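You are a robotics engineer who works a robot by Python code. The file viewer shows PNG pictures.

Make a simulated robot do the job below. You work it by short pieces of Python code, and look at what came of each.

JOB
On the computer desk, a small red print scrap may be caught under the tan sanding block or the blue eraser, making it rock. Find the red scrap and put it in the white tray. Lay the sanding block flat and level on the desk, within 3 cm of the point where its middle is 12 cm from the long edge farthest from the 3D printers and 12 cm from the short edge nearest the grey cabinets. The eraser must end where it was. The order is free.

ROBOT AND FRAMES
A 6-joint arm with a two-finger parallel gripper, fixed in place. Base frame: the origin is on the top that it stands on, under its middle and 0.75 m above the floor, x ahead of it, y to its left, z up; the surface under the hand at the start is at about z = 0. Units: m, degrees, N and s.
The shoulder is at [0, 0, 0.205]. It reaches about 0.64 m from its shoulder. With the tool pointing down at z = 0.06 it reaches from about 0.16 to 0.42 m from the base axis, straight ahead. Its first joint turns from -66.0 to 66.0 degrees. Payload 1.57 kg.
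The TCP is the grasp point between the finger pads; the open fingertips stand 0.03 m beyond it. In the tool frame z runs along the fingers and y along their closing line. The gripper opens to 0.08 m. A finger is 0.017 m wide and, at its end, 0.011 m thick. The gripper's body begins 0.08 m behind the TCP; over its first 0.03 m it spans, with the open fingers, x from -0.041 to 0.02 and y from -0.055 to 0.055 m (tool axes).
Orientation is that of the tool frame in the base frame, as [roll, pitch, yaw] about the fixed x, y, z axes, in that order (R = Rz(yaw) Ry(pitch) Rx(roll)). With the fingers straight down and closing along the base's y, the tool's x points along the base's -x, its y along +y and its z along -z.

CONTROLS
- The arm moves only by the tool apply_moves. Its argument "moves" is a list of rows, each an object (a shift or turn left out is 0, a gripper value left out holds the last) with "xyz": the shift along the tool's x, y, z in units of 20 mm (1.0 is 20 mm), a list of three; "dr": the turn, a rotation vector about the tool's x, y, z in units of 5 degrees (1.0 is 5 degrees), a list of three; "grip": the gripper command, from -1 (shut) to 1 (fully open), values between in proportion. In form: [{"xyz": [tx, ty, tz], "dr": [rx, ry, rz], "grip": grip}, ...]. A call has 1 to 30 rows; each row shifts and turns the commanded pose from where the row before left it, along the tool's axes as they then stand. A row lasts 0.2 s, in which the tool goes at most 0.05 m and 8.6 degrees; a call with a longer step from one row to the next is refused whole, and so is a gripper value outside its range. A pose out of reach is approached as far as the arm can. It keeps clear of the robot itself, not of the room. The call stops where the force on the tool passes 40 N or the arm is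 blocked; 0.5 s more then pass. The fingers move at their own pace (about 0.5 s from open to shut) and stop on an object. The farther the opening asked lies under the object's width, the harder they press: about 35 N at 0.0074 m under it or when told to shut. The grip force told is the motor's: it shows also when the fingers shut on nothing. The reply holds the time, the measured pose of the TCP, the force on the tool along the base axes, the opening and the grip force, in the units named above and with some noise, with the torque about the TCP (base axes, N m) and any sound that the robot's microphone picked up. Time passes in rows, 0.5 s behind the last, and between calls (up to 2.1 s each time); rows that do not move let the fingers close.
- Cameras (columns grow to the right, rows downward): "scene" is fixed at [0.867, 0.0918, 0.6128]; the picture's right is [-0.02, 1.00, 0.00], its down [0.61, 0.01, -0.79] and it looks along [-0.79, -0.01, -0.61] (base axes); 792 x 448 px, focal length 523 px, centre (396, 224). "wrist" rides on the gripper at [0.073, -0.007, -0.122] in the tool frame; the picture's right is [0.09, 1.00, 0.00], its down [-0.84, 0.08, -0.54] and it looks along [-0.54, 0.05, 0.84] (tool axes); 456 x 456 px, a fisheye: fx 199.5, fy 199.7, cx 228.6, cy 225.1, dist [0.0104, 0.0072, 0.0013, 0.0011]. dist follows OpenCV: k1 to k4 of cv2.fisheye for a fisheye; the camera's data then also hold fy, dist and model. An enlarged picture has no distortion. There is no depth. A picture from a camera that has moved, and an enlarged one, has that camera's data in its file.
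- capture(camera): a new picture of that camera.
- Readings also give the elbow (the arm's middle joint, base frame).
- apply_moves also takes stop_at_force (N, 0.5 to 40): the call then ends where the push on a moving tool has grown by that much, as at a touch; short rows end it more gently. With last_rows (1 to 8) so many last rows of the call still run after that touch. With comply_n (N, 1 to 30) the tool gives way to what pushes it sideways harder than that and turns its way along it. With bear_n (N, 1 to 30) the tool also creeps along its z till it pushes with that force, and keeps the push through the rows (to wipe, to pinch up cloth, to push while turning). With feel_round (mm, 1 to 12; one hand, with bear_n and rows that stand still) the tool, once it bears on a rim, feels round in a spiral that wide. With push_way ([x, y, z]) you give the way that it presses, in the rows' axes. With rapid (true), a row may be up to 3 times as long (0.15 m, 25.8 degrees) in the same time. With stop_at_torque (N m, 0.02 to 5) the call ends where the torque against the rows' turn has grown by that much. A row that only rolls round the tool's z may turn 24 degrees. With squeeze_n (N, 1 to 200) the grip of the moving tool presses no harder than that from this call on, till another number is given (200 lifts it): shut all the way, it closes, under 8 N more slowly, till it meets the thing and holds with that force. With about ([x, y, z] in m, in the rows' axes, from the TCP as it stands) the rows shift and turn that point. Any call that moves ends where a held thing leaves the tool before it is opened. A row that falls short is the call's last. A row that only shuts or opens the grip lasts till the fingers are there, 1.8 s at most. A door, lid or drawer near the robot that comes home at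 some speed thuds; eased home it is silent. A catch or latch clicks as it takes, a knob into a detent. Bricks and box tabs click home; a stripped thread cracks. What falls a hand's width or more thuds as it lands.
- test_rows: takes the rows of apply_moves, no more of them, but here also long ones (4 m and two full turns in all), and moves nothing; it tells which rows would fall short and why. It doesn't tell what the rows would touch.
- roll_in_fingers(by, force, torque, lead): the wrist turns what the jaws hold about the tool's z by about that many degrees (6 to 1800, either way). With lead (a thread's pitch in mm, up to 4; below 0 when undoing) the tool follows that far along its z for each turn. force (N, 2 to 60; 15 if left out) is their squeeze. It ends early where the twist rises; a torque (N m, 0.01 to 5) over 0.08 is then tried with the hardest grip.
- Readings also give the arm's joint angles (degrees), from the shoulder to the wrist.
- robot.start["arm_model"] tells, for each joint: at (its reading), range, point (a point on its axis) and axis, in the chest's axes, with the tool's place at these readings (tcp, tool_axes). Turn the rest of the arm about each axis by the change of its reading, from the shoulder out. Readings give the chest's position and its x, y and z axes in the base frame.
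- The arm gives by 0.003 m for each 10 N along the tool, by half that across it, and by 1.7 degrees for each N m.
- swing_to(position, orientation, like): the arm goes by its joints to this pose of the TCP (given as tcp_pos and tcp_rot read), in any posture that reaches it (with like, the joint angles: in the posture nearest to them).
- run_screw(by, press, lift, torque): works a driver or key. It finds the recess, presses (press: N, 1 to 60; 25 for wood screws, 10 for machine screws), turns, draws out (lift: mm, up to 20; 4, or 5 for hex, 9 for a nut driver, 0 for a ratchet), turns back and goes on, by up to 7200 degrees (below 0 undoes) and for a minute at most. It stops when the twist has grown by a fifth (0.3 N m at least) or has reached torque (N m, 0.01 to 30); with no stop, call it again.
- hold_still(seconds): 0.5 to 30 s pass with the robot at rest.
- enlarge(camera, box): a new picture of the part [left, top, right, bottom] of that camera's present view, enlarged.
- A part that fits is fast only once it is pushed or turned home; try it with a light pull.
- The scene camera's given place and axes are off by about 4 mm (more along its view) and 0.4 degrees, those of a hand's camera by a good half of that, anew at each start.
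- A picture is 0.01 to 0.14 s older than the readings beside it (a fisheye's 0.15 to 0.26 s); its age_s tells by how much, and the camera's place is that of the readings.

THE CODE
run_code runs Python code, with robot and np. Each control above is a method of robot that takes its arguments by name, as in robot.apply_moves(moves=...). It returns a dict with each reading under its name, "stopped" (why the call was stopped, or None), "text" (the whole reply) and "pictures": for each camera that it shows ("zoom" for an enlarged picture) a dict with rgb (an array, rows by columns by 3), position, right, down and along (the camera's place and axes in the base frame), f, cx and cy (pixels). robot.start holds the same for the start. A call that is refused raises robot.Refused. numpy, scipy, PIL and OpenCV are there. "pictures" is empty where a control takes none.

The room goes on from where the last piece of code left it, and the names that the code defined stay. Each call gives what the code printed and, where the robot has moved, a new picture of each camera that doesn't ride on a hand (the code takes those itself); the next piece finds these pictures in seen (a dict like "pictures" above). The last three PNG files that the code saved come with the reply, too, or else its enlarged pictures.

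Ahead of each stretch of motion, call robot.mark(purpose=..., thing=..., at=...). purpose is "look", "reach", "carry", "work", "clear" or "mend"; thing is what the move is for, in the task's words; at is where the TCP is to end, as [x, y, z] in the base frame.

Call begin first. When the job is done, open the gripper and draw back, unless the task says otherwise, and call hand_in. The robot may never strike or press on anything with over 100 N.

Request:
begin()

```text
The code runs in /workdir/runs/start0.
time: 0.0
tcp_pos: [0.161, 0.1619, 0.2562]
tcp_rot: [180.0, 0.0, -179.9]
contact_force: [0.4, 0.4, 0.5]
torque: [0.03, 0.03, 0.01]
grip_width: 0.0797
grasp_force: 0.0
joint angles: [-55.5, 3.0, 0.0, 82.0, 0.0, 95.0, 55.3]
elbow: [0.0208, 0.0296, 0.4313]
chest position: [0.0008, 0.0002, 0.2055]
chest axes: [[1.0, 0.0, 0.0], [0.0, 1.0, 0.0], [0.0, 0.0, 1.0]]
at 0 s; pictures: scene
```

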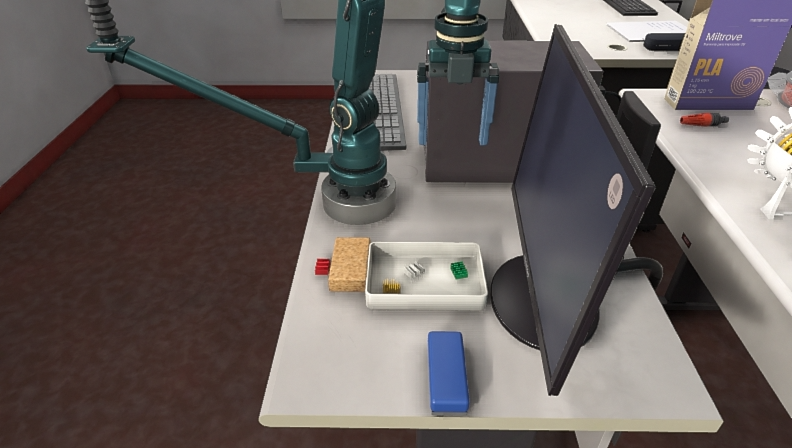

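```python
import json
from PIL import Image
s=robot.start
print({k:v for k,v in s.items() if k not in('pictures',)})
for k,p in s['pictures'].items(): print(k,{a:b for a,b in p.items() if a!='rgb'})
def save(p,n): Image.fromarray(p['rgb']).save(n)
z=robot.enlarge(camera='scene',box=[300,215,420,315]); save(z['pictures']['zoom'],'z1.png')
print({a:b for a,b in z['pictures']['zoom'].items() if a!='rgb'}, z['pictures']['zoom']['rgb'].shape)
z1=z['pictures']['zoom']
z=robot.enlarge(camera='scene',box=[390,320,510,425]); save(z['pictures']['zoom'],'z2.png')
z2=z['pictures']['zoom']
w=robot.capture(camera='wrist'); save(w['pictures']['wrist'],'w.png')
w0=w['pictures']['wrist']
print({a:b for a,b in w0.items() if a!='rgb'})
```

```text
{'stopped': None, 'text': 'time: 0.0\ntcp_pos: [0.161, 0.1619, 0.2562]\ntcp_rot: [180.0, 0.0, -179.9]\ncontact_force: [0.4, 0.4, 0.5]\ntorque: [0.03, 0.03, 0.01]\ngrip_width: 0.0797\ngrasp_force: 0.0\njoint angles: [-55.5, 3.0, 0.0, 82.0, 0.0, 95.0, 55.3]\nelbow: [0.0208, 0.0296, 0.4313]\nchest position: [0.0008, 0.0002, 0.2055]\nchest axes: [[1.0, 0.0, 0.0], [0.0, 1.0, 0.0], [0.0, 0.0, 1.0]]', 'time': 0.0, 'tcp_pos': [0.161, 0.1619, 0.2562], 'tcp_rot': [180.0, 0.0, -179.9], 'contact_force': [0.4, 0.4, 0.5], 'torque': [0.03, 0.03, 0.01], 'grip_width': 0.0797, 'grasp_force': 0.0, 'joint angles': [-55.5, 3.0, 0.0, 82.0, 0.0, 95.0, 55.3], 'elbow': [0.0208, 0.0296, 0.4313], 'chest position': [0.0008, 0.0002, 0.2055], 'chest axes': [[1.0, 0.0, 0.0], [0.0, 1.0, 0.0], [0.0, 0.0, 1.0]], 'arm_model': {'at': [-55.45, 2.97, 0.0, 82.0, -0.01, 94.99, 55.31], 'range': [[-64.0, 64.0], [-84.0, 118.0], [0.0, 0.0], [2.0, 147.0], [-164.0, 164.0], [-115.0, 115.0], [-172.0, 172.0]], 'point': [[0.0, 0.0, -0.105], [0.0, 0.0, 0.0], [0.002, 0.0029, 0.068], [0.02, 0.029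, 0.2253], [0.0537, 0.078, 0.2541], [0.1612, 0.1629, 0.2656], [0.1613, 0.1629, 0.2066]], 'axis': [[0.0, 0.0, -1.0], [-0.8236, 0.5671, 0.0], [0.0, 0.0, 0.0], [-0.8236, 0.5671, 0.0], [0.5649, 0.8205, 0.0876], [-0.8236, 0.5671, -0.0002], [0.0005, 0.0004, -1.0]], 'slides': [False, False, False, False, False, False, False], 'tcp': [0.1613, 0.163, 0.0516], 'tool_axes': [[-1.0, -0.0024, -0.0005], [-0.0024, 1.0, 0.0004], [0.0005, 0.0004, -1.0]]}}
scene {'position': array([0.867 , 0.0918, 0.6128]), 'right': array([-0.0155,  0.9999,  0.    ]), 'down': array([ 0.6089,  0.0094, -0.7932]), 'along': array([-0.7931, -0.0123, -0.609 ]), 'f': 523.1, 'cx': 396.0, 'cy': 224.0, 'age_s': 0.048}
wrist {'position': array([0.0881, 0.1573, 0.3784]), 'right': array([-9.530e-02,  9.954e-01,  9.000e-04]), 'down': array([0.8365, 0.0796, 0.5421]), 'along': array([ 0.5395,  0.0524, -0.8404]), 'f': 199.5, 'cx': 228.6, 'cy': 225.1, 'fy': 199.7, 'dist': array([0.0104, 0.0072, 0.0013, 0.0011]), 'model': 'fisheye', 'age_s': 0.235}
{'position': array([0.867 , 0.0918, 0.6128]), 'right': array([-0.0155,  0.9999,  0.    ]), 'down': array([ 0.6089,  0.0094, -0.7932]), 'along': array([-0.7931, -0.0123, -0.609 ]), 'f': 2343.3, 'cx': 557.3, 'cy': 40.3, 'age_s': 0.048} (448, 792, 3)
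{'position': array([0.0881, 0.1573, 0.3784]), 'right': array([-9.530e-02,  9.954e-01,  9.000e-04]), 'down': array([0.8365, 0.0796, 0.5421]), 'along': array([ 0.5395,  0.0524, -0.8404]), 'f': 199.5, 'cx': 228.6, 'cy': 225.1, 'fy': 199.7, 'dist': array([0.0104, 0.0072, 0.0013, 0.0011]), 'model': 'fisheye', 'age_s': 0.235}
at 0 s; pictures: z1.png, z2.png, w.png
```

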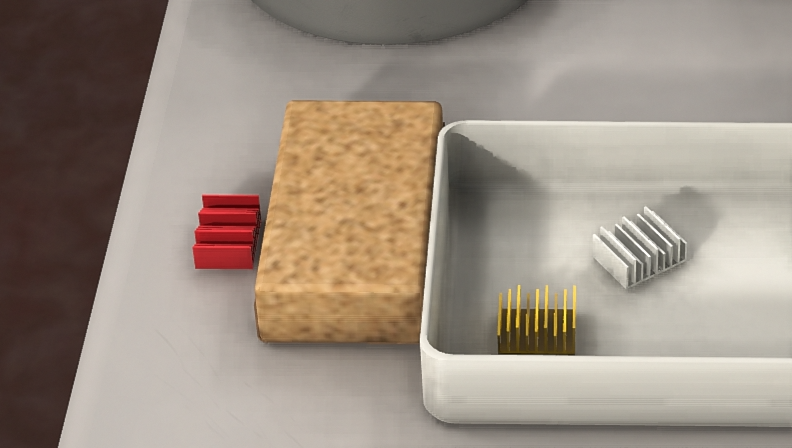

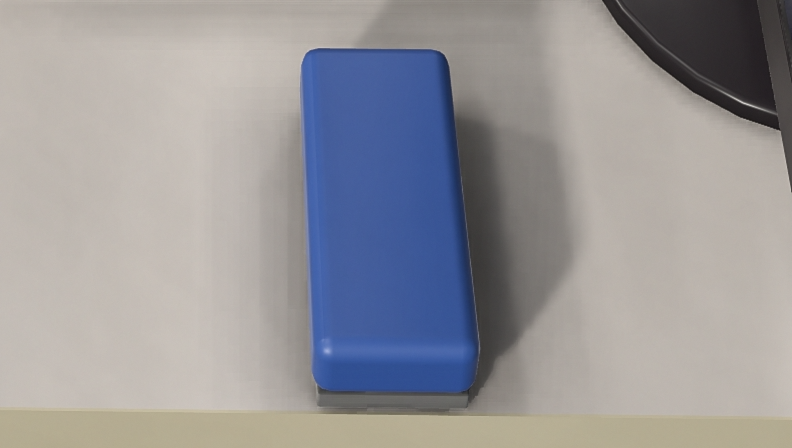

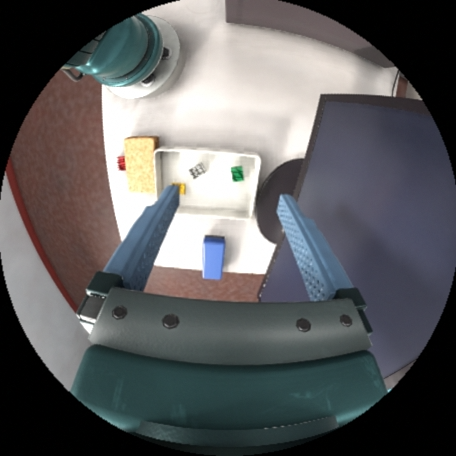

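```python
z=robot.enlarge(camera='scene',box=[200,0,600,200]); save(z['pictures']['zoom'],'z1.png')
z=robot.enlarge(camera='scene',box=[500,0,792,240]); save(z['pictures']['zoom'],'z2.png')
Image.fromarray(w0['rgb']).resize((1100,1100),Image.LANCZOS).save('w.png')
```

```text
at 0 s; pictures: z1.png, z2.png, w.png
```

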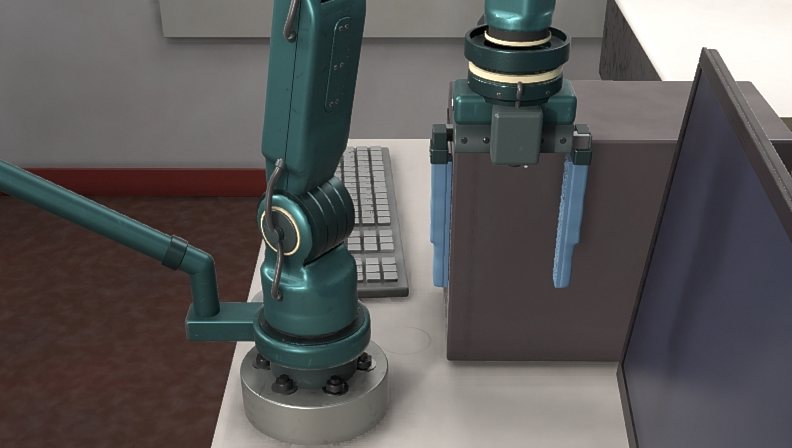

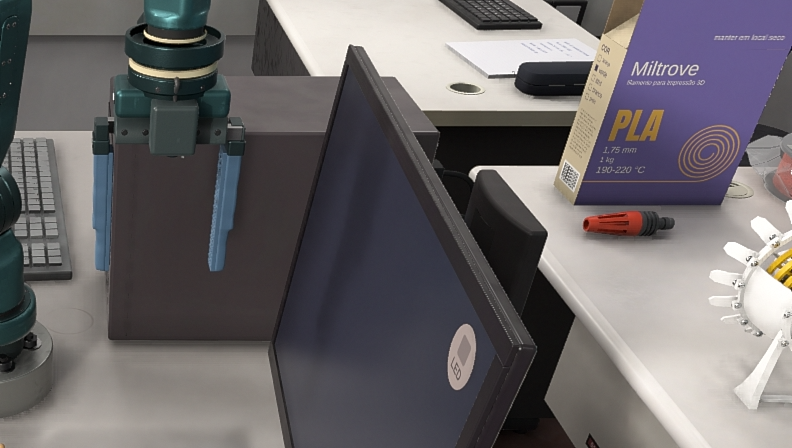

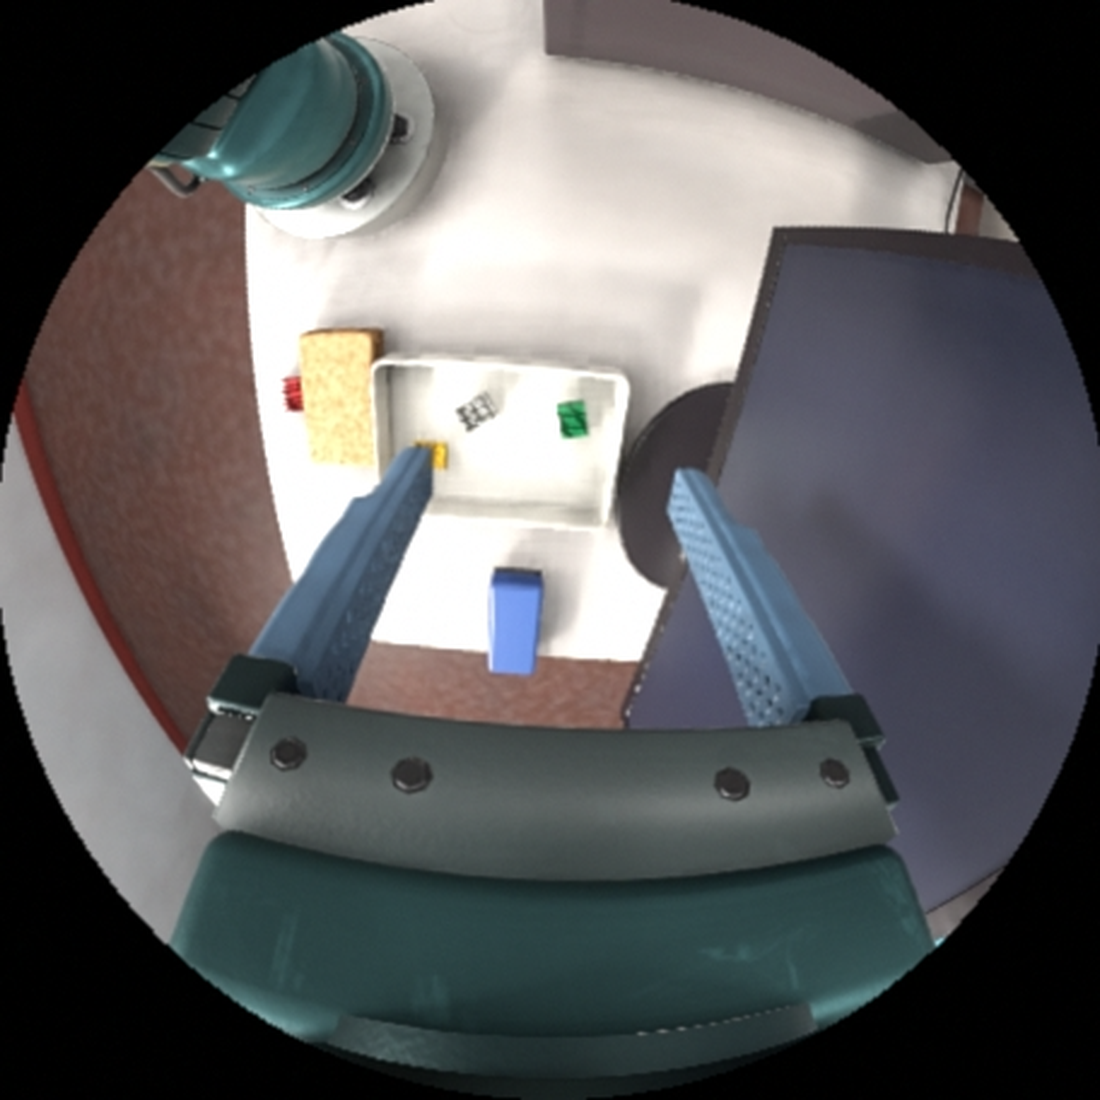

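```python
import cv2
def ray(p,u,v):
    if p.get('model')=='fisheye':
        K=np.array([[p['f'],0,p['cx']],[0,p['fy'],p['cy']],[0,0,1]])
        x,y=cv2.fisheye.undistortPoints(np.array([[[u,v]]],float),K,np.array(p['dist'],float))[0,0]
    else:
        x=(u-p['cx'])/p['f']; y=(v-p['cy'])/p['f']
    d=x*np.array(p['right'])+y*np.array(p['down'])+np.array(p['along'])
    return np.array(p['position']),d/np.linalg.norm(d)
def hit(p,u,v,z=0):
    o,d=ray(p,u,v); return o+d*(z-o[2])/d[2]
def proj(p,P):
    d=np.array(P,float)-p['position']; c=np.array([d@p['right'],d@p['down'],d@p['along']])
    if p.get('model')=='fisheye':
        r=np.hypot(c[0],c[1]); th=np.arctan2(r,c[2]); k=p['dist']
        td=th*(1+k[0]*th**2+k[1]*th**4+k[2]*th**6+k[3]*th**8)
        return np.array([p['cx']+p['f']*td*c[0]/r,p['cy']+p['fy']*td*c[1]/r])
    return np.array([p['cx']+p['f']*c[0]/c[2],p['cy']+p['f']*c[1]/c[2]])
def tri(*obs):
    A=np.zeros((3,3));b=np.zeros(3);R=[]
    for p,u,v in obs:
        o,d=ray(p,u,v);M=np.eye(3)-np.outer(d,d);A+=M;b+=M@o;R.append((o,M))
    X=np.linalg.solve(A,b)
    return X,[float(np.linalg.norm(M@(X-o))) for o,M in R]
np.set_printoptions(precision=4,suppress=True)
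sc=robot.start['pictures']['scene']
for n,uv in dict(cornerL=(260,415),cornerR=(720,421),left2=(319,172),far=(400,70)).items(): print(n,hit(sc,*uv))
print('edge z1',hit(z1,168,0),hit(z1,58,447))
print('edge z2',hit(z2,0,409),hit(z2,791,418))
print('block bottom front',hit(z1,259,342),hit(z1,420,343))
print('scrap front bottom',hit(z1,196,268),hit(z1,253,269))
print('tray bottom front',hit(z1,440,422),hit(z1,790,426))
print('eraser',hit(z2,318,407),hit(z2,468,408))
z=robot.enlarge(camera='scene',box=[290,228,422,302]); zs=z['pictures']['zoom']; 
Image.fromarray(zs['rgb']).resize((1584,896),Image.LANCZOS).save('z1.png')
print({a:b for a,b in zs.items() if a!='rgb'})
z=robot.enlarge(camera='wrist',box=[100,120,190,210]); zw=z['pictures']['zoom']; 
Image.fromarray(zw['rgb']).resize((912,912),Image.LANCZOS).save('z2.png')
print({a:b for a,b in zw.items() if a!='rgb'},zw['rgb'].shape)
z=robot.enlarge(camera='wrist',box=[175,220,255,300]); zwe=z['pictures']['zoom']; 
Image.fromarray(zwe['rgb']).resize((912,912),Image.LANCZOS).save('z3.png')
```

```text
cornerL [ 0.4805 -0.0915  0.    ]
cornerR [0.4799 0.504  0.    ]
left2 [-0.1171 -0.0936  0.    ]
far [-0.7201  0.0797  0.    ]
edge z1 [ 0.0425 -0.092   0.    ] [ 0.3055 -0.0918  0.    ]
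edge z2 [0.4798 0.0353 0.    ] [0.4791 0.2759 0.    ]
block bottom front [ 0.2528 -0.0274  0.    ] [0.2524 0.0318 0.    ]
scrap front bottom [ 0.2136 -0.0561  0.    ] [ 0.2138 -0.0343  0.    ]
tray bottom front [0.2916 0.0413 0.    ] [0.2916 0.1652 0.    ]
eraser [0.4776 0.1323 0.    ] [0.4773 0.1781 0.    ]
{'position': array([0.867 , 0.0918, 0.6128]), 'right': array([-0.0155,  0.9999,  0.    ]), 'down': array([ 0.6089,  0.0094, -0.7932]), 'along': array([-0.7931, -0.0123, -0.609 ]), 'f': 3138.4, 'cx': 636.0, 'cy': -22.0, 'age_s': 0.048}
{'position': array([0.0881, 0.1573, 0.3784]), 'right': array([-0.0953,  0.9954,  0.0009]), 'down': array([0.8365, 0.0796, 0.5421]), 'along': array([ 0.5395,  0.0524, -0.8404]), 'f': 713.7, 'cx': 595.9, 'cy': 498.6, 'age_s': 0.235} (456, 456, 3)
at 0 s; pictures: z1.png, z2.png, z3.png
```

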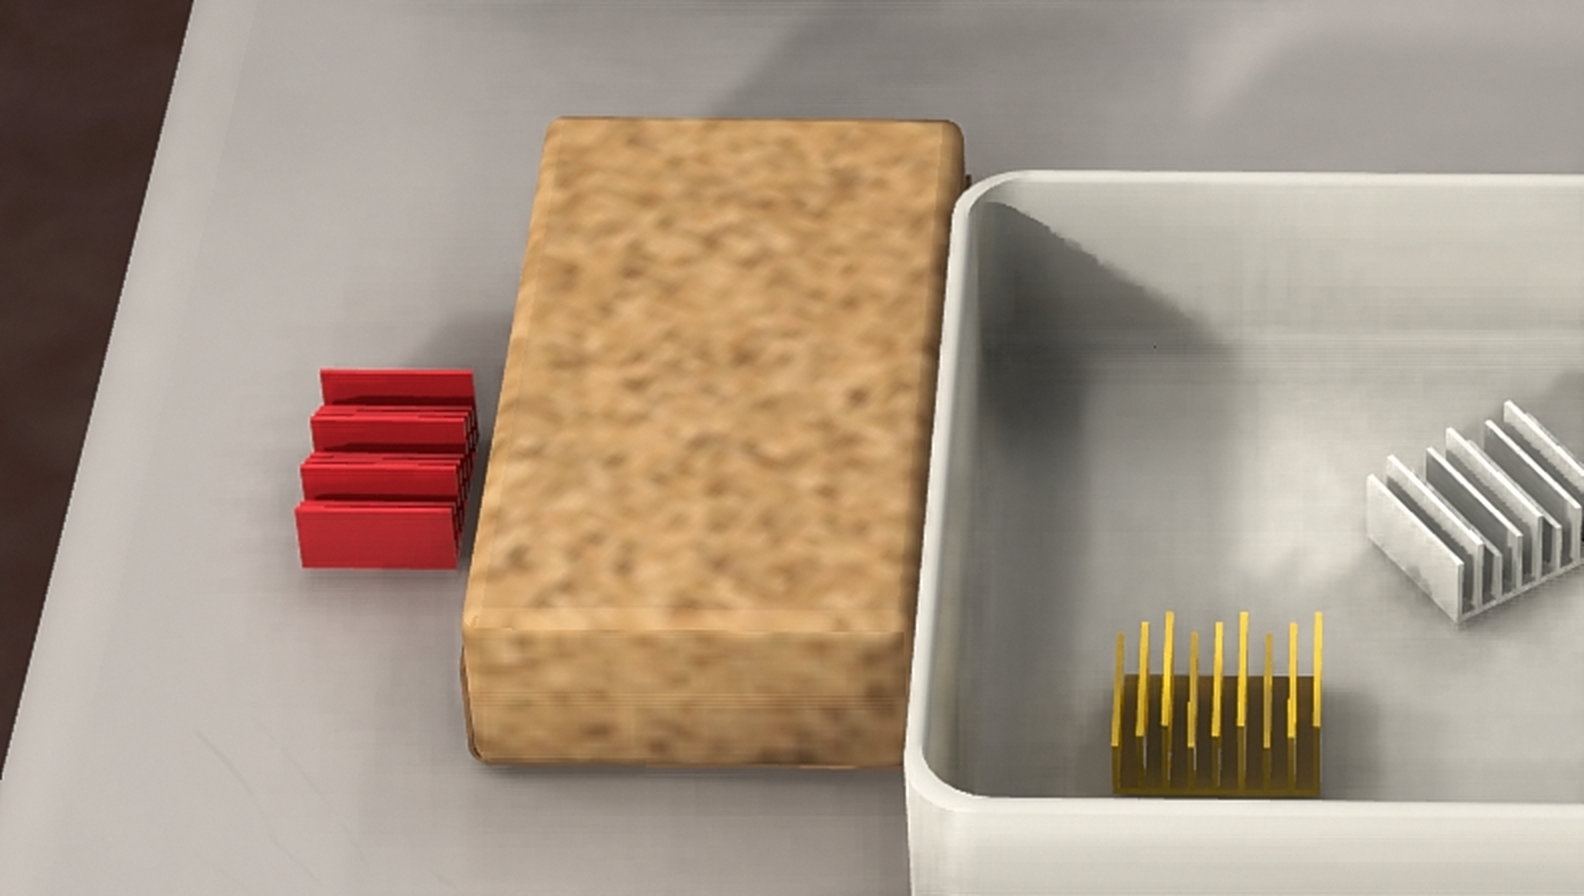

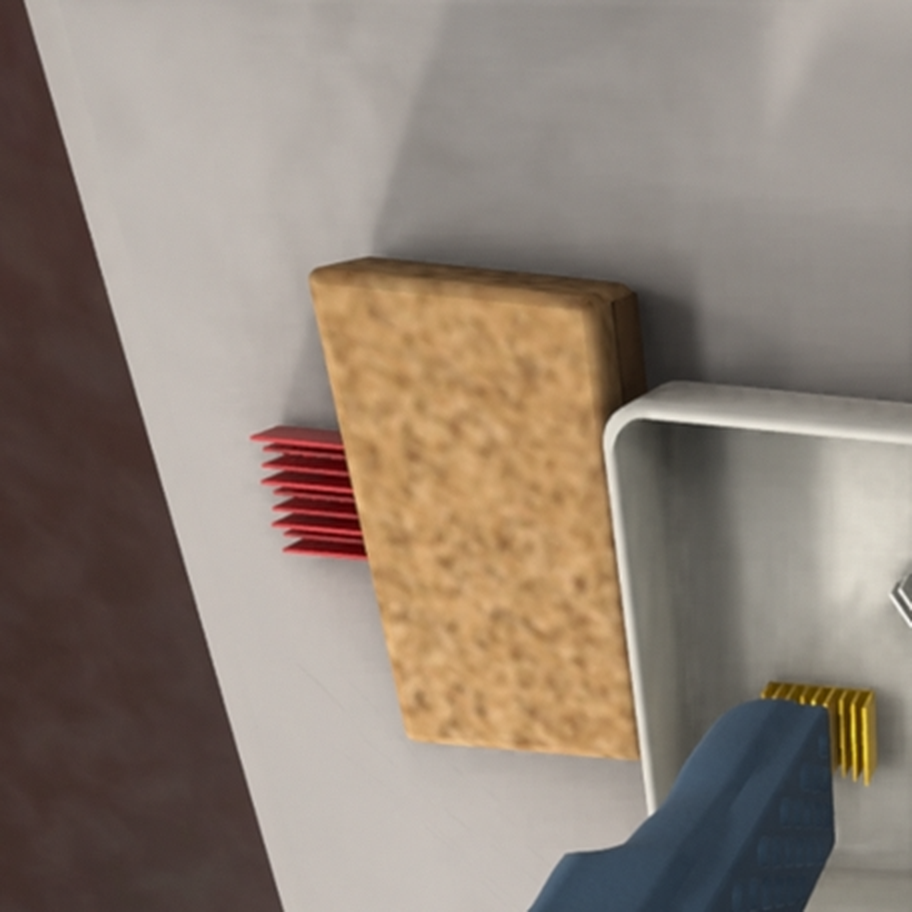

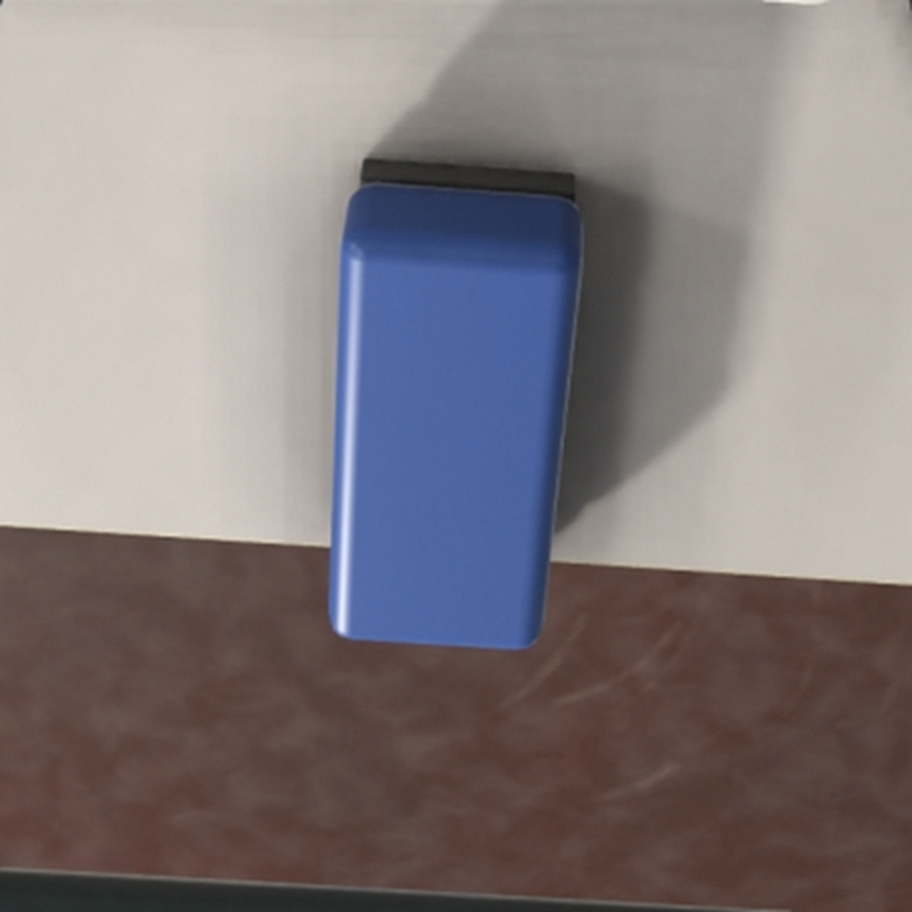

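```python
def T(a,b): 
    X,e=tri((zs,a[0]/2,a[1]/2),(zw,b[0]/2,b[1]/2)); return X,np.round(e,4)
print('block top far-left',T((550,120),(312,275)))
print('block top far-right',T((950,124),(592,305)))
print('block top near-left',T((468,622),(408,738)))
print('scrap top far-left',T((321,371),(251,437)))
print('scrap top near-left',T((296,509),(284,551)))
print('tray corner far-left',T((975,187),(620,408)))
print('yellow far right bottom?',T((1321,613),(876,700)))
for h in (0.02,0.025,0.03):
    print(h,[hit(zs,u/2,v/2,h) for u,v in [(550,118),(958,122),(466,625),(905,630)]])
    print(h,'w',[hit(zw,u/2,v/2,h) for u,v in [(312,275),(600,305),(408,740),(638,758)]])
for h in (0.03,0.035,0.04):
    print(h,'tray',[hit(zs,u/2,v/2,h) for u,v in [(950,220),(905,750),(1100,171),(1100,812)]])
    print(h,'tray w',[hit(zw,u/2,v/2,h) for u,v in [(604,440),(646,800),(800,420)]])
z=robot.enlarge(camera='scene',box=[360,235,500,315]); zt=z['pictures']['zoom']; 
Image.fromarray(zt['rgb']).resize((1584,896),Image.LANCZOS).save('z1.png')
z=robot.enlarge(camera='scene',box=[400,365,500,425]); ze=z['pictures']['zoom']; 
Image.fromarray(ze['rgb']).resize((1584,896),Image.LANCZOS).save('z2.png')
print('eraser top far',tri((z2,375,52),(zwe,462/2,262/2)),'near',tri((z2,396,345),(zwe,436/2,640/2)))
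print('eraser bottom far',hit(zwe,364/2,158/2),hit(zwe,574/2,174/2))
print('edge wrist',hit(zwe,0,525/2),hit(zwe,455,583/2),hit(zw,12,0),hit(zw,140,455))
```

```text
block top far-left (array([ 0.1436, -0.0291,  0.027 ]), array([0.0028, 0.0028]))
block top far-right (array([0.1438, 0.0307, 0.0265]), array([0.0023, 0.0023]))
block top near-left (array([ 0.2522, -0.0289,  0.0281]), array([0.0032, 0.0032]))
scrap top far-left (array([ 0.1836, -0.0594,  0.0126]), array([0.0032, 0.0032]))
scrap top near-left (array([ 0.2114, -0.0593,  0.011 ]), array([0.0032, 0.0032]))
tray corner far-left (array([0.1641, 0.0358, 0.0311]), array([0.0021, 0.0021]))
yellow far right bottom? (array([0.2358, 0.0878, 0.0142]), array([0.001, 0.001]))
0.02 [array([ 0.1366, -0.0279,  0.02  ]), array([0.1366, 0.0334, 0.02  ]), array([ 0.2463, -0.0276,  0.02  ]), array([0.2463, 0.0322, 0.02  ])]
0.02 w [array([ 0.1443, -0.036 ,  0.02  ]), array([0.1444, 0.0278, 0.02  ]), array([ 0.2565, -0.0369,  0.02  ]), array([0.256 , 0.0238, 0.02  ])]
0.025 [array([ 0.1427, -0.0269,  0.025 ]), array([0.1427, 0.0339, 0.025 ]), array([ 0.2515, -0.0266,  0.025 ]), array([0.2516, 0.0327, 0.025 ])]
0.025 w [array([ 0.1436, -0.0333,  0.025 ]), array([0.1436, 0.0296, 0.025 ]), array([ 0.2542, -0.0342,  0.025 ]), array([0.2536, 0.0256, 0.025 ])]
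0.03 [array([ 0.1489, -0.0259,  0.03  ]), array([0.1489, 0.0344, 0.03  ]), array([ 0.2567, -0.0256,  0.03  ]), array([0.2568, 0.0332, 0.03  ])]
0.03 w [array([ 0.1428, -0.0306,  0.03  ]), array([0.1428, 0.0314, 0.03  ]), array([ 0.2518, -0.0315,  0.03  ]), array([0.2513, 0.0275, 0.03  ])]
0.03 tray [array([0.1714, 0.0345, 0.03  ]), array([0.2794, 0.0346, 0.03  ]), array([0.1599, 0.0557, 0.03  ]), array([0.2903, 0.0606, 0.03  ])]
0.03 tray w [array([0.1716, 0.0287, 0.03  ]), array([0.2633, 0.0282, 0.03  ]), array([0.1629, 0.0741, 0.03  ])]
0.035 tray [array([0.1774, 0.035 , 0.035 ]), array([0.2844, 0.0351, 0.035 ]), array([0.166, 0.056, 0.035]), array([0.2953, 0.0608, 0.035 ])]
0.035 tray w [array([0.1704, 0.0305, 0.035 ]), array([0.2608, 0.0301, 0.035 ]), array([0.1618, 0.0753, 0.035 ])]
0.04 tray [array([0.1833, 0.0354, 0.04  ]), array([0.2895, 0.0356, 0.04  ]), array([0.1721, 0.0563, 0.04  ]), array([0.3002, 0.0611, 0.04  ])]
0.04 tray w [array([0.1692, 0.0324, 0.04  ]), array([0.2582, 0.0319, 0.04  ]), array([0.1607, 0.0765, 0.04  ])]
eraser top far (array([0.3645, 0.1534, 0.0319]), [0.0010908728349922582, 0.0010908728349922246]) near (array([0.4774, 0.1534, 0.0325]), [0.0007035601303270993, 0.0007035601303270462])
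eraser bottom far [0.363  0.1289 0.    ] [0.3629 0.175  0.    ]
edge wrist [ 0.483  0.043 -0.   ] [0.4818 0.2702 0.    ] [ 0.0984 -0.0963  0.    ] [ 0.3259 -0.0974  0.    ]
at 0 s; pictures: z1.png, z2.png
```

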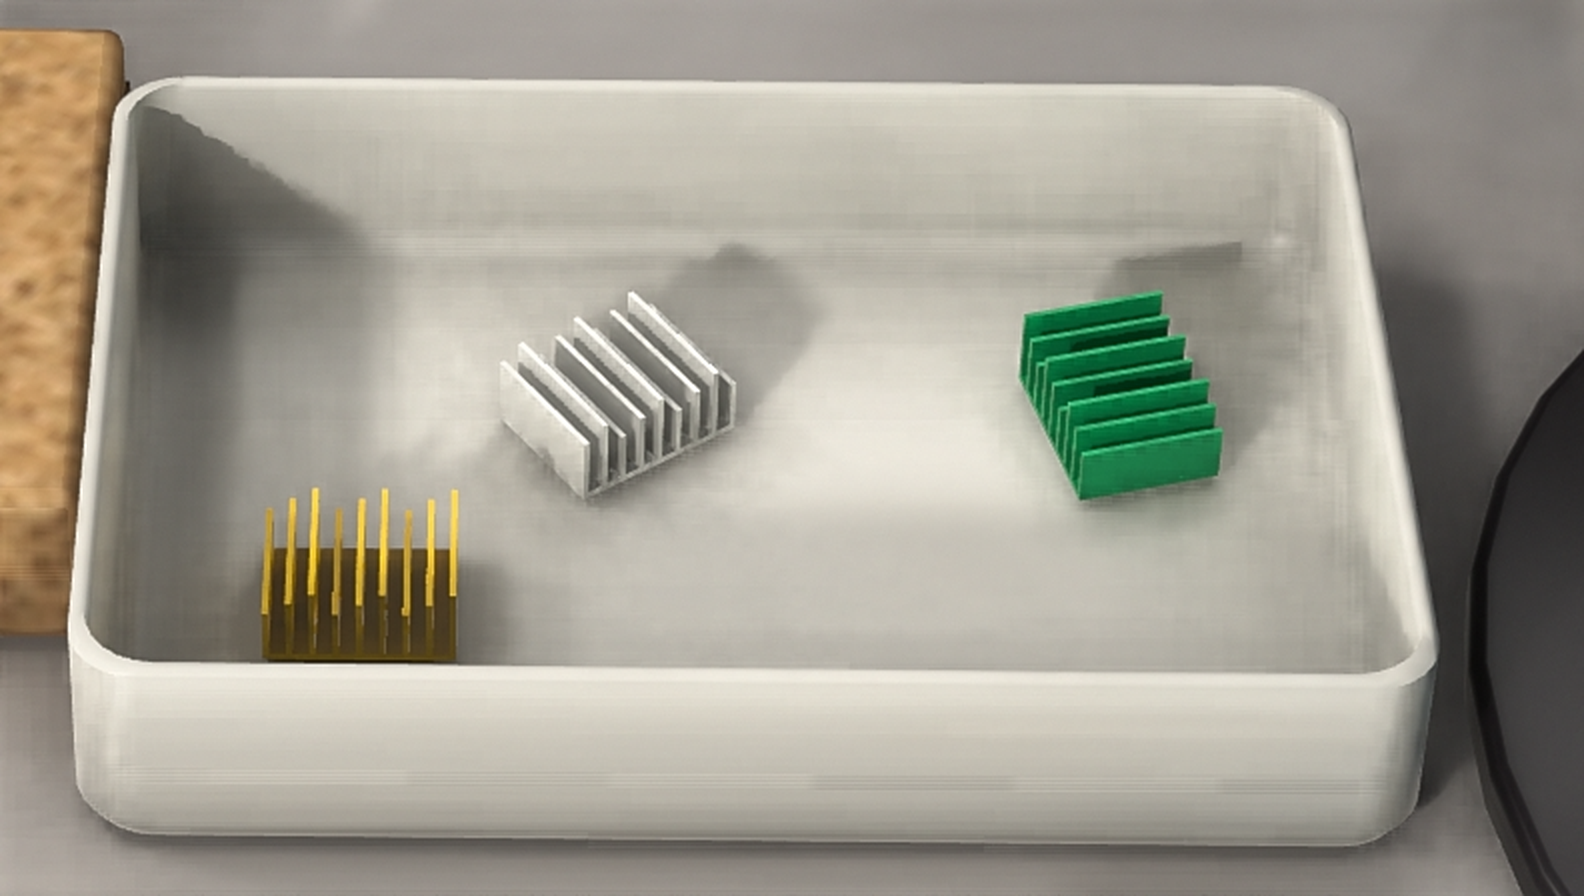

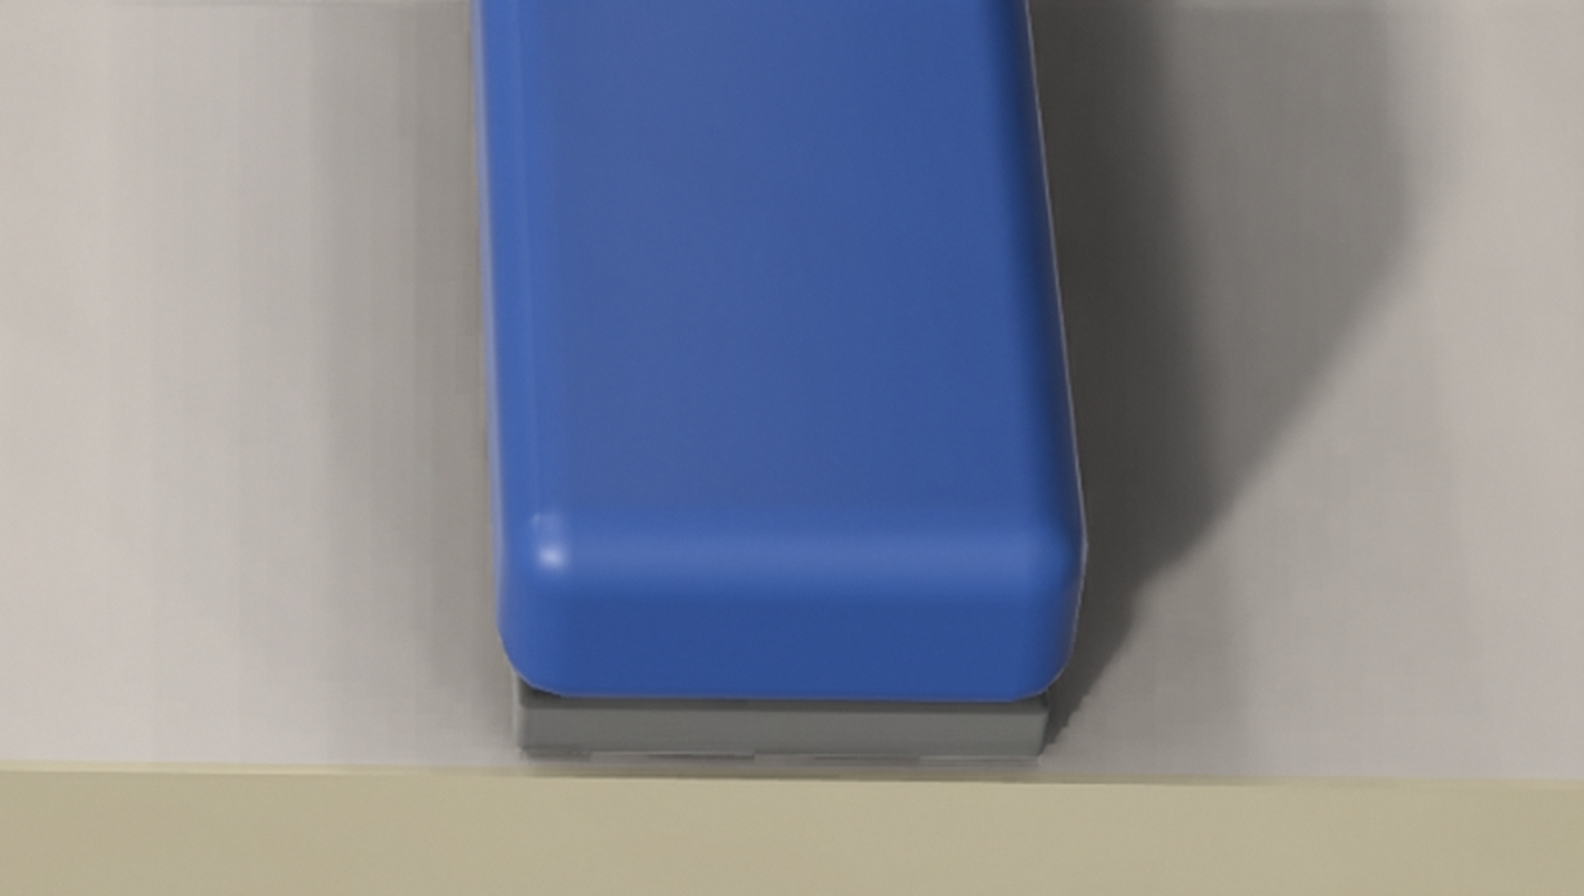

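```python
from scipy.spatial.transform import Rotation as Rot, Slerp
state=dict(p=np.array(s['tcp_pos']),R=Rot.from_euler('xyz',s['tcp_rot'],degrees=True),g=1.0)
def upd(r):
    state['p']=np.array(r['tcp_pos']); state['R']=Rot.from_euler('xyz',r['tcp_rot'],degrees=True)
def ori(yaw,lean=0):
    # lean>0: fingertips point toward the base (-x)
    return Rot.from_euler('y',lean,degrees=True)*Rot.from_euler('xyz',[180,0,yaw],degrees=True)
def rows_from(poses,p=None,R=None):
    p=state['p'] if p is None else p; R=state['R'] if R is None else R
    out=[]
    for q in poses:
        P,Q=np.array(q[0],float),q[1]
        row={'xyz':(R.inv().apply(P-p)/0.02).tolist(),'dr':((R.inv()*Q).as_rotvec(degrees=True)/5).tolist()}
        if len(q)>2 and q[2] is not None: row['grip']=float(q[2])
        out.append(row); p,R=P,Q
    return out
def G(w): return w/0.04-1
print(robot.test_rows(moves=rows_from([([0.198,-0.048,0.10],ori(90)),([0.198,-0.048,0.033],ori(90)),([0.198,-0.048,0.09],ori(90)),([0.255,0.15,0.09],ori(180)),([0.255,0.15,0.036],ori(180))]))['text'])
for lean in (0,5,10):
  print(lean,robot.test_rows(moves=rows_from([([0.2,0.05,0.10],ori(180)),([0.149+0.09*np.tan(np.radians(lean)),0.002,0.09],ori(180,lean)),([0.149+0.0*np.tan(np.radians(lean)),0.002,0.034],ori(180,lean)),([0.15,0,0.08],ori(180,lean)),([0.312,0.026,0.034],ori(180,lean))]))['text'])
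print('monitor', tri((sc,513,188),(w0,775/1100*456,228/1100*456)), tri((sc,557,26),(w0,775/1100*456,228/1100*456)), tri((sc,550,393),(w0,624/1100*456,722/1100*456)))
for n,uv in dict(white=(620,400),green=(1120,395),yellow=(360,570)).items(): print(n,hit(zt,uv[0]/2,uv[1]/2,0.009))
print([hit(zt,u/2,v/2,0.032) for u,v in [(1345,130),(1436,640),(700,82),(700,680)]])
```

```text
every row is in reach
0 would fall short: row 3 (row 3: joint 3 at its end (1 is at the shoulder); short by 0.045 m and 0.0 degrees; another posture of the arm reaches the last pose)
5 every row is in reach
10 every row is in reach
monitor (array([0.0364, 0.2992, 0.0629]), [0.001521516042743719, 0.0015215160427437609]) (array([0.0902, 0.2445, 0.3555]), [0.07111222842753231, 0.07111222842753236]) (array([0.495 , 0.2705, 0.078 ]), [0.002384168023673133, 0.00238416802367316])
white [0.2104 0.1133 0.009 ]
green [0.2081 0.1892 0.009 ]
yellow [0.2477 0.0747 0.009 ]
[array([0.1725, 0.225 , 0.032 ]), array([0.2828, 0.2254, 0.032 ]), array([0.1624, 0.1258, 0.032 ]), array([0.2922, 0.1228, 0.032 ])]
at 0 s; pictures: scene
```

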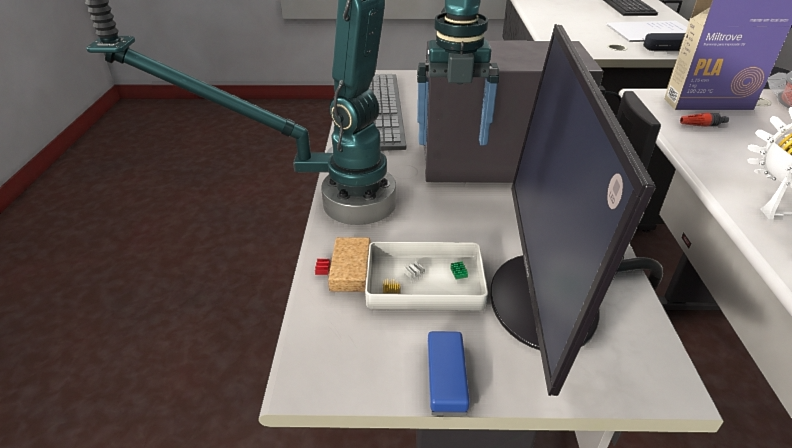

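```python
def bez(pts,t):
    pts=[np.array(p,float) for p in pts]
    while len(pts)>1: pts=[a*(1-t)+b*t for a,b in zip(pts[:-1],pts[1:])]
    return pts[0]
def ease(n,ramp=0.25):
    t=(np.arange(n)+0.5)/n; v=np.minimum(1,np.minimum(t,1-t)/ramp+0.1); c=np.cumsum(v); return c/c[-1]
def path(ctrl,R1,n,g1=None,rspan=(0,1),gspan=(0,1)):
    pts=[state['p']]+list(ctrl)
    tt=np.linspace(0,1,400); P=np.array([bez(pts,t) for t in tt])
    L=np.r_[0,np.cumsum(np.linalg.norm(np.diff(P,axis=0),axis=1))]; L/=L[-1]
    sl=Slerp([0,1],Rot.concatenate([state['R'],R1])); out=[]
    for u in ease(n):
        a=np.clip((u-rspan[0])/(rspan[1]-rspan[0]),0,1); b=np.clip((u-gspan[0])/(gspan[1]-gspan[0]),0,1)
        out.append((bez(pts,np.interp(u,L,tt)),sl(a),None if g1 is None else state['g']+(g1-state['g'])*b))
    return out
def go(poses,**kw):
    rows=rows_from(poses)
    r=robot.apply_moves(moves=rows,**kw); upd(r)
    for row in rows:
        if 'grip' in row: state['g']=row['grip']
    print(r['text']); return r
robot.mark(purpose='reach',thing='red print scrap',at=[0.198,-0.048,0.033])
r=go(path([[0.198,-0.048,0.20],[0.198,-0.048,0.085]],ori(90),15,G(0.05)))
w1=robot.capture(camera='wrist')['pictures']['wrist']
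Image.fromarray(w1['rgb']).resize((912,912),Image.LANCZOS).save('w.png')
c=proj(w1,[0.198,-0.048,0.02]); print(c)
za=robot.enlarge(camera='wrist',box=[int(c[0]-55),int(c[1]-45),int(c[0]+55),int(c[1]+65)])['pictures']['zoom']
Image.fromarray(za['rgb']).resize((912,912),Image.LANCZOS).save('z1.png')
zb=robot.enlarge(camera='scene',box=[255,210,387,284])['pictures']['zoom']
Image.fromarray(zb['rgb']).resize((1584,896),Image.LANCZOS).save('z2.png')
```

```text
time: 3.9
tcp_pos: [0.197, -0.0471, 0.0853]
tcp_rot: [-179.8, -0.1, 90.3]
contact_force: [0.1, 0.1, -0.2]
torque: [0.03, -0.04, -0.04]
grip_width: 0.0492
grasp_force: 0.1
joint angles: [2.0, 7.5, 0.0, 130.4, 0.1, 42.2, 87.7]
elbow: [0.055, -0.0018, 0.4264]
joints allow a turn about the tool's z of: [80.0, -260.0]
chest position: [0.0008, 0.0002, 0.2055]
chest axes: [[1.0, 0.0, 0.0], [0.0, 1.0, 0.0], [0.0, 0.0, 1.0]]
[230.5472 187.3493]
at 4 s; pictures: scene, w.png, z1.png, z2.png
```

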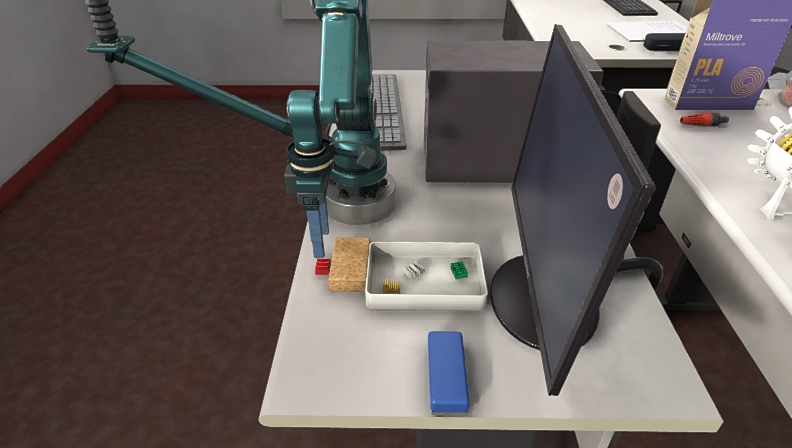

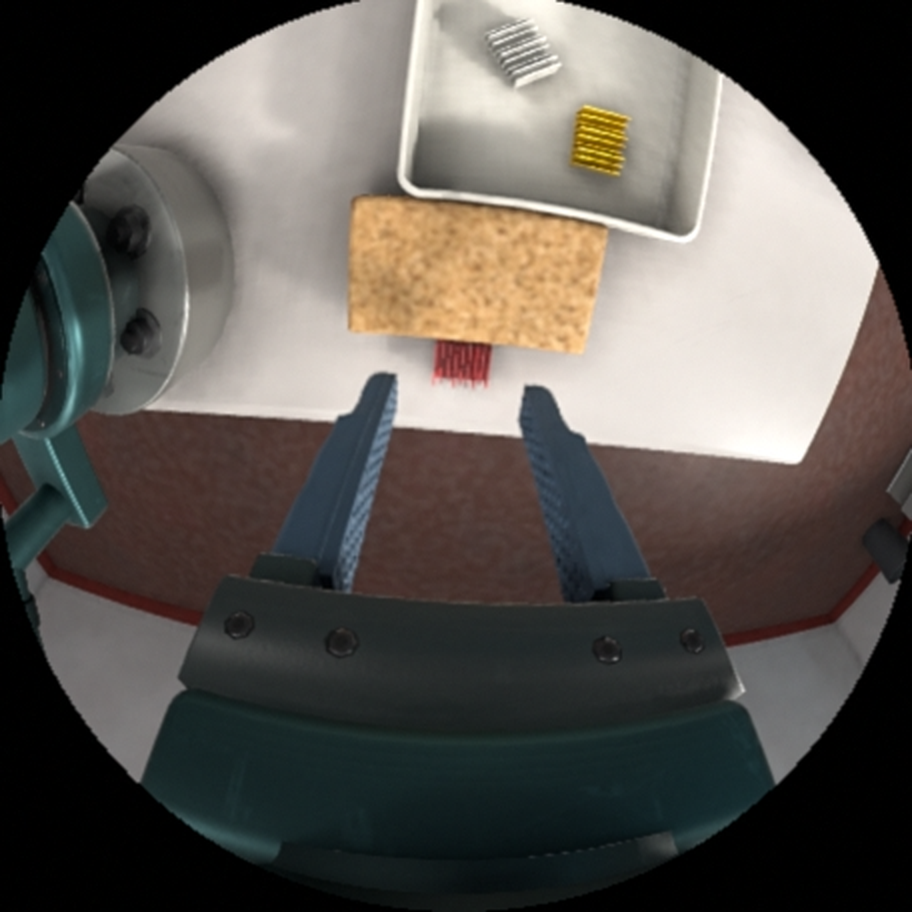

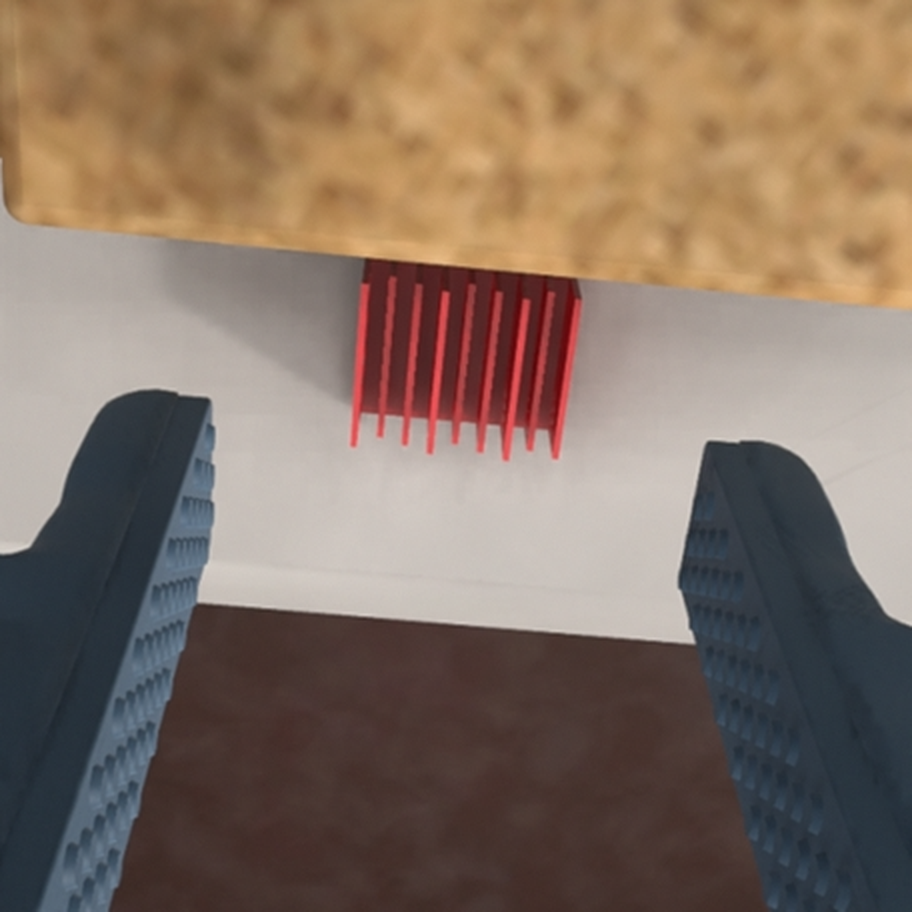

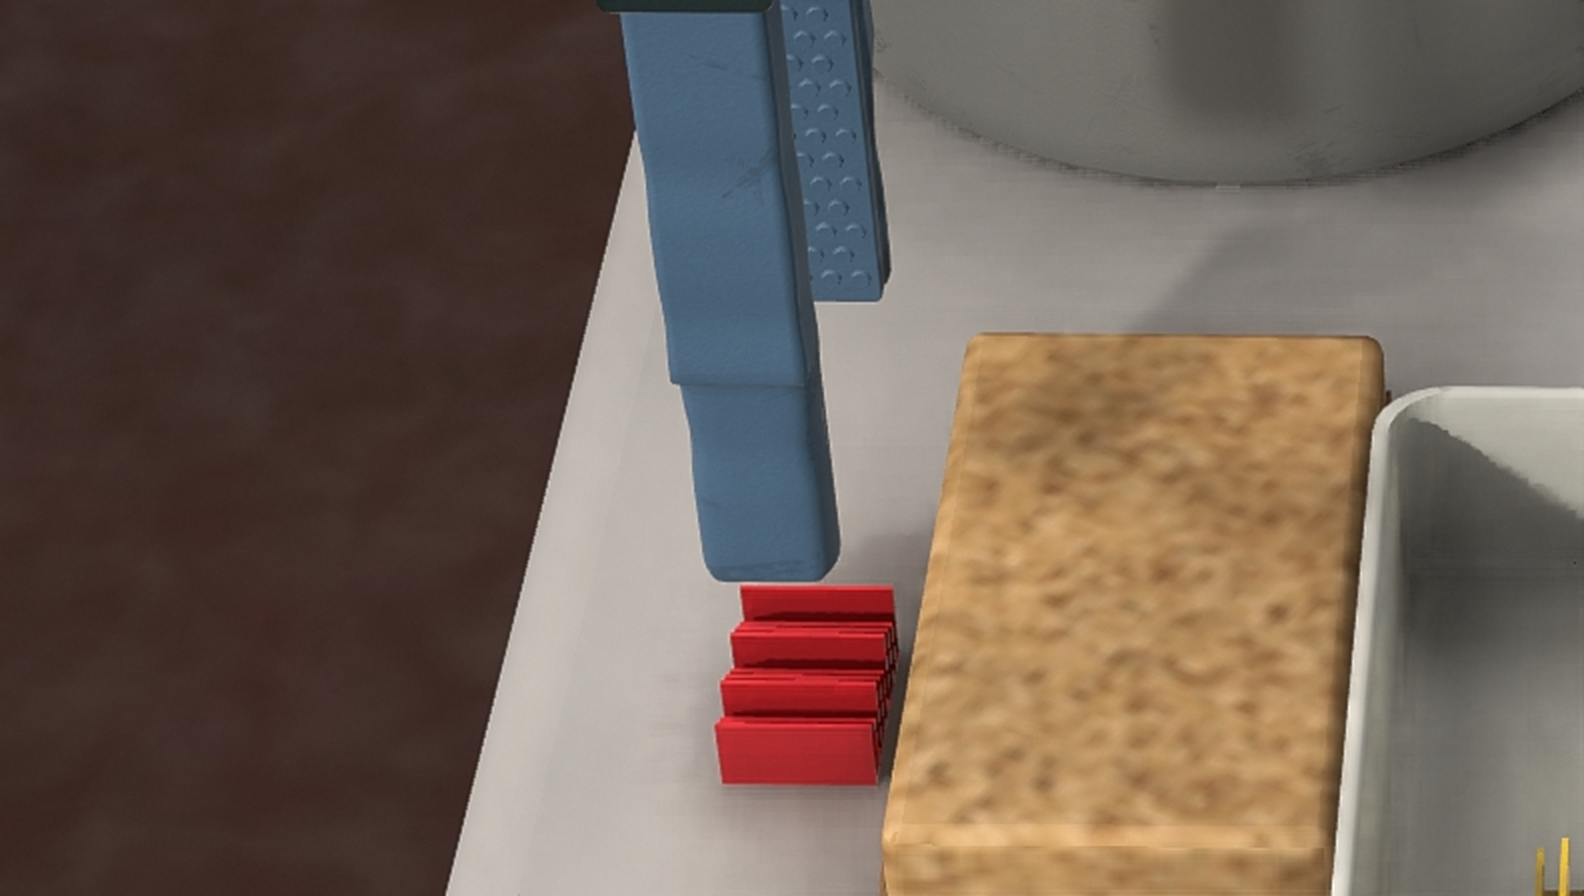

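```python
def tool(v): return state['p']+state['R'].apply(v)
for sg in (-1,1):
    P=tool([0.0085,sg*0.0246,0.03]); print(P,'scene',proj(zb,P)*2,'wrist',proj(za,P)*2, 'other',proj(za,tool([-0.0085,sg*0.0246,0.03]))*2)
print('tips from wrist',hit(za,210/2,398/2,0.0553),hit(za,707/2,442/2,0.0553))
print('tip from scene',hit(zb,882/2,301/2,0.0553))
print('scrap wrist',[hit(za,u/2,v/2,0.0125) for u,v in [(362,283),(581,298),(351,446),(560,459)]], hit(za,360/2,412/2,0.001))
print('scrap scene',[hit(zb,u/2,v/2,0.0) for u,v in [(722,783),(877,785)]])
c=proj(w1,[0.16,0.025,0.027])
zc=robot.enlarge(camera='wrist',box=[int(c[0]-40),int(c[1]-40),int(c[0]+40),int(c[1]+40)])['pictures']['zoom']
Image.fromarray(zc['rgb']).resize((912,912),Image.LANCZOS).save('z1.png')
zd=robot.enlarge(camera='wrist',box=[380,200,456,330])['pictures']['zoom']
Image.fromarray(zd['rgb']).resize((912,912),Image.LANCZOS).save('z2.png')
```

```text
[ 0.1723 -0.0387  0.0554] scene [849.792  297.7362] wrist [230.0633 425.3989] other [227.6905 565.6378]
[ 0.2215 -0.0384  0.0552] scene [807.6595 524.8945] wrist [684.5874 464.1674] other [658.2697 600.3649]
tips from wrist [ 0.1701 -0.0358  0.0553] [ 0.2234 -0.0356  0.0553]
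tip from scene [ 0.1728 -0.034   0.0553]
scrap wrist [array([ 0.1841, -0.0357,  0.0125]), array([ 0.2127, -0.0349,  0.0125]), array([ 0.1842, -0.0586,  0.0125]), array([ 0.2132, -0.0577,  0.0125])] [ 0.1848 -0.0583  0.001 ]
scrap scene [array([ 0.2138, -0.0564,  0.    ]), array([ 0.2139, -0.0343,  0.    ])]
at 4 s; pictures: z1.png, z2.png
```

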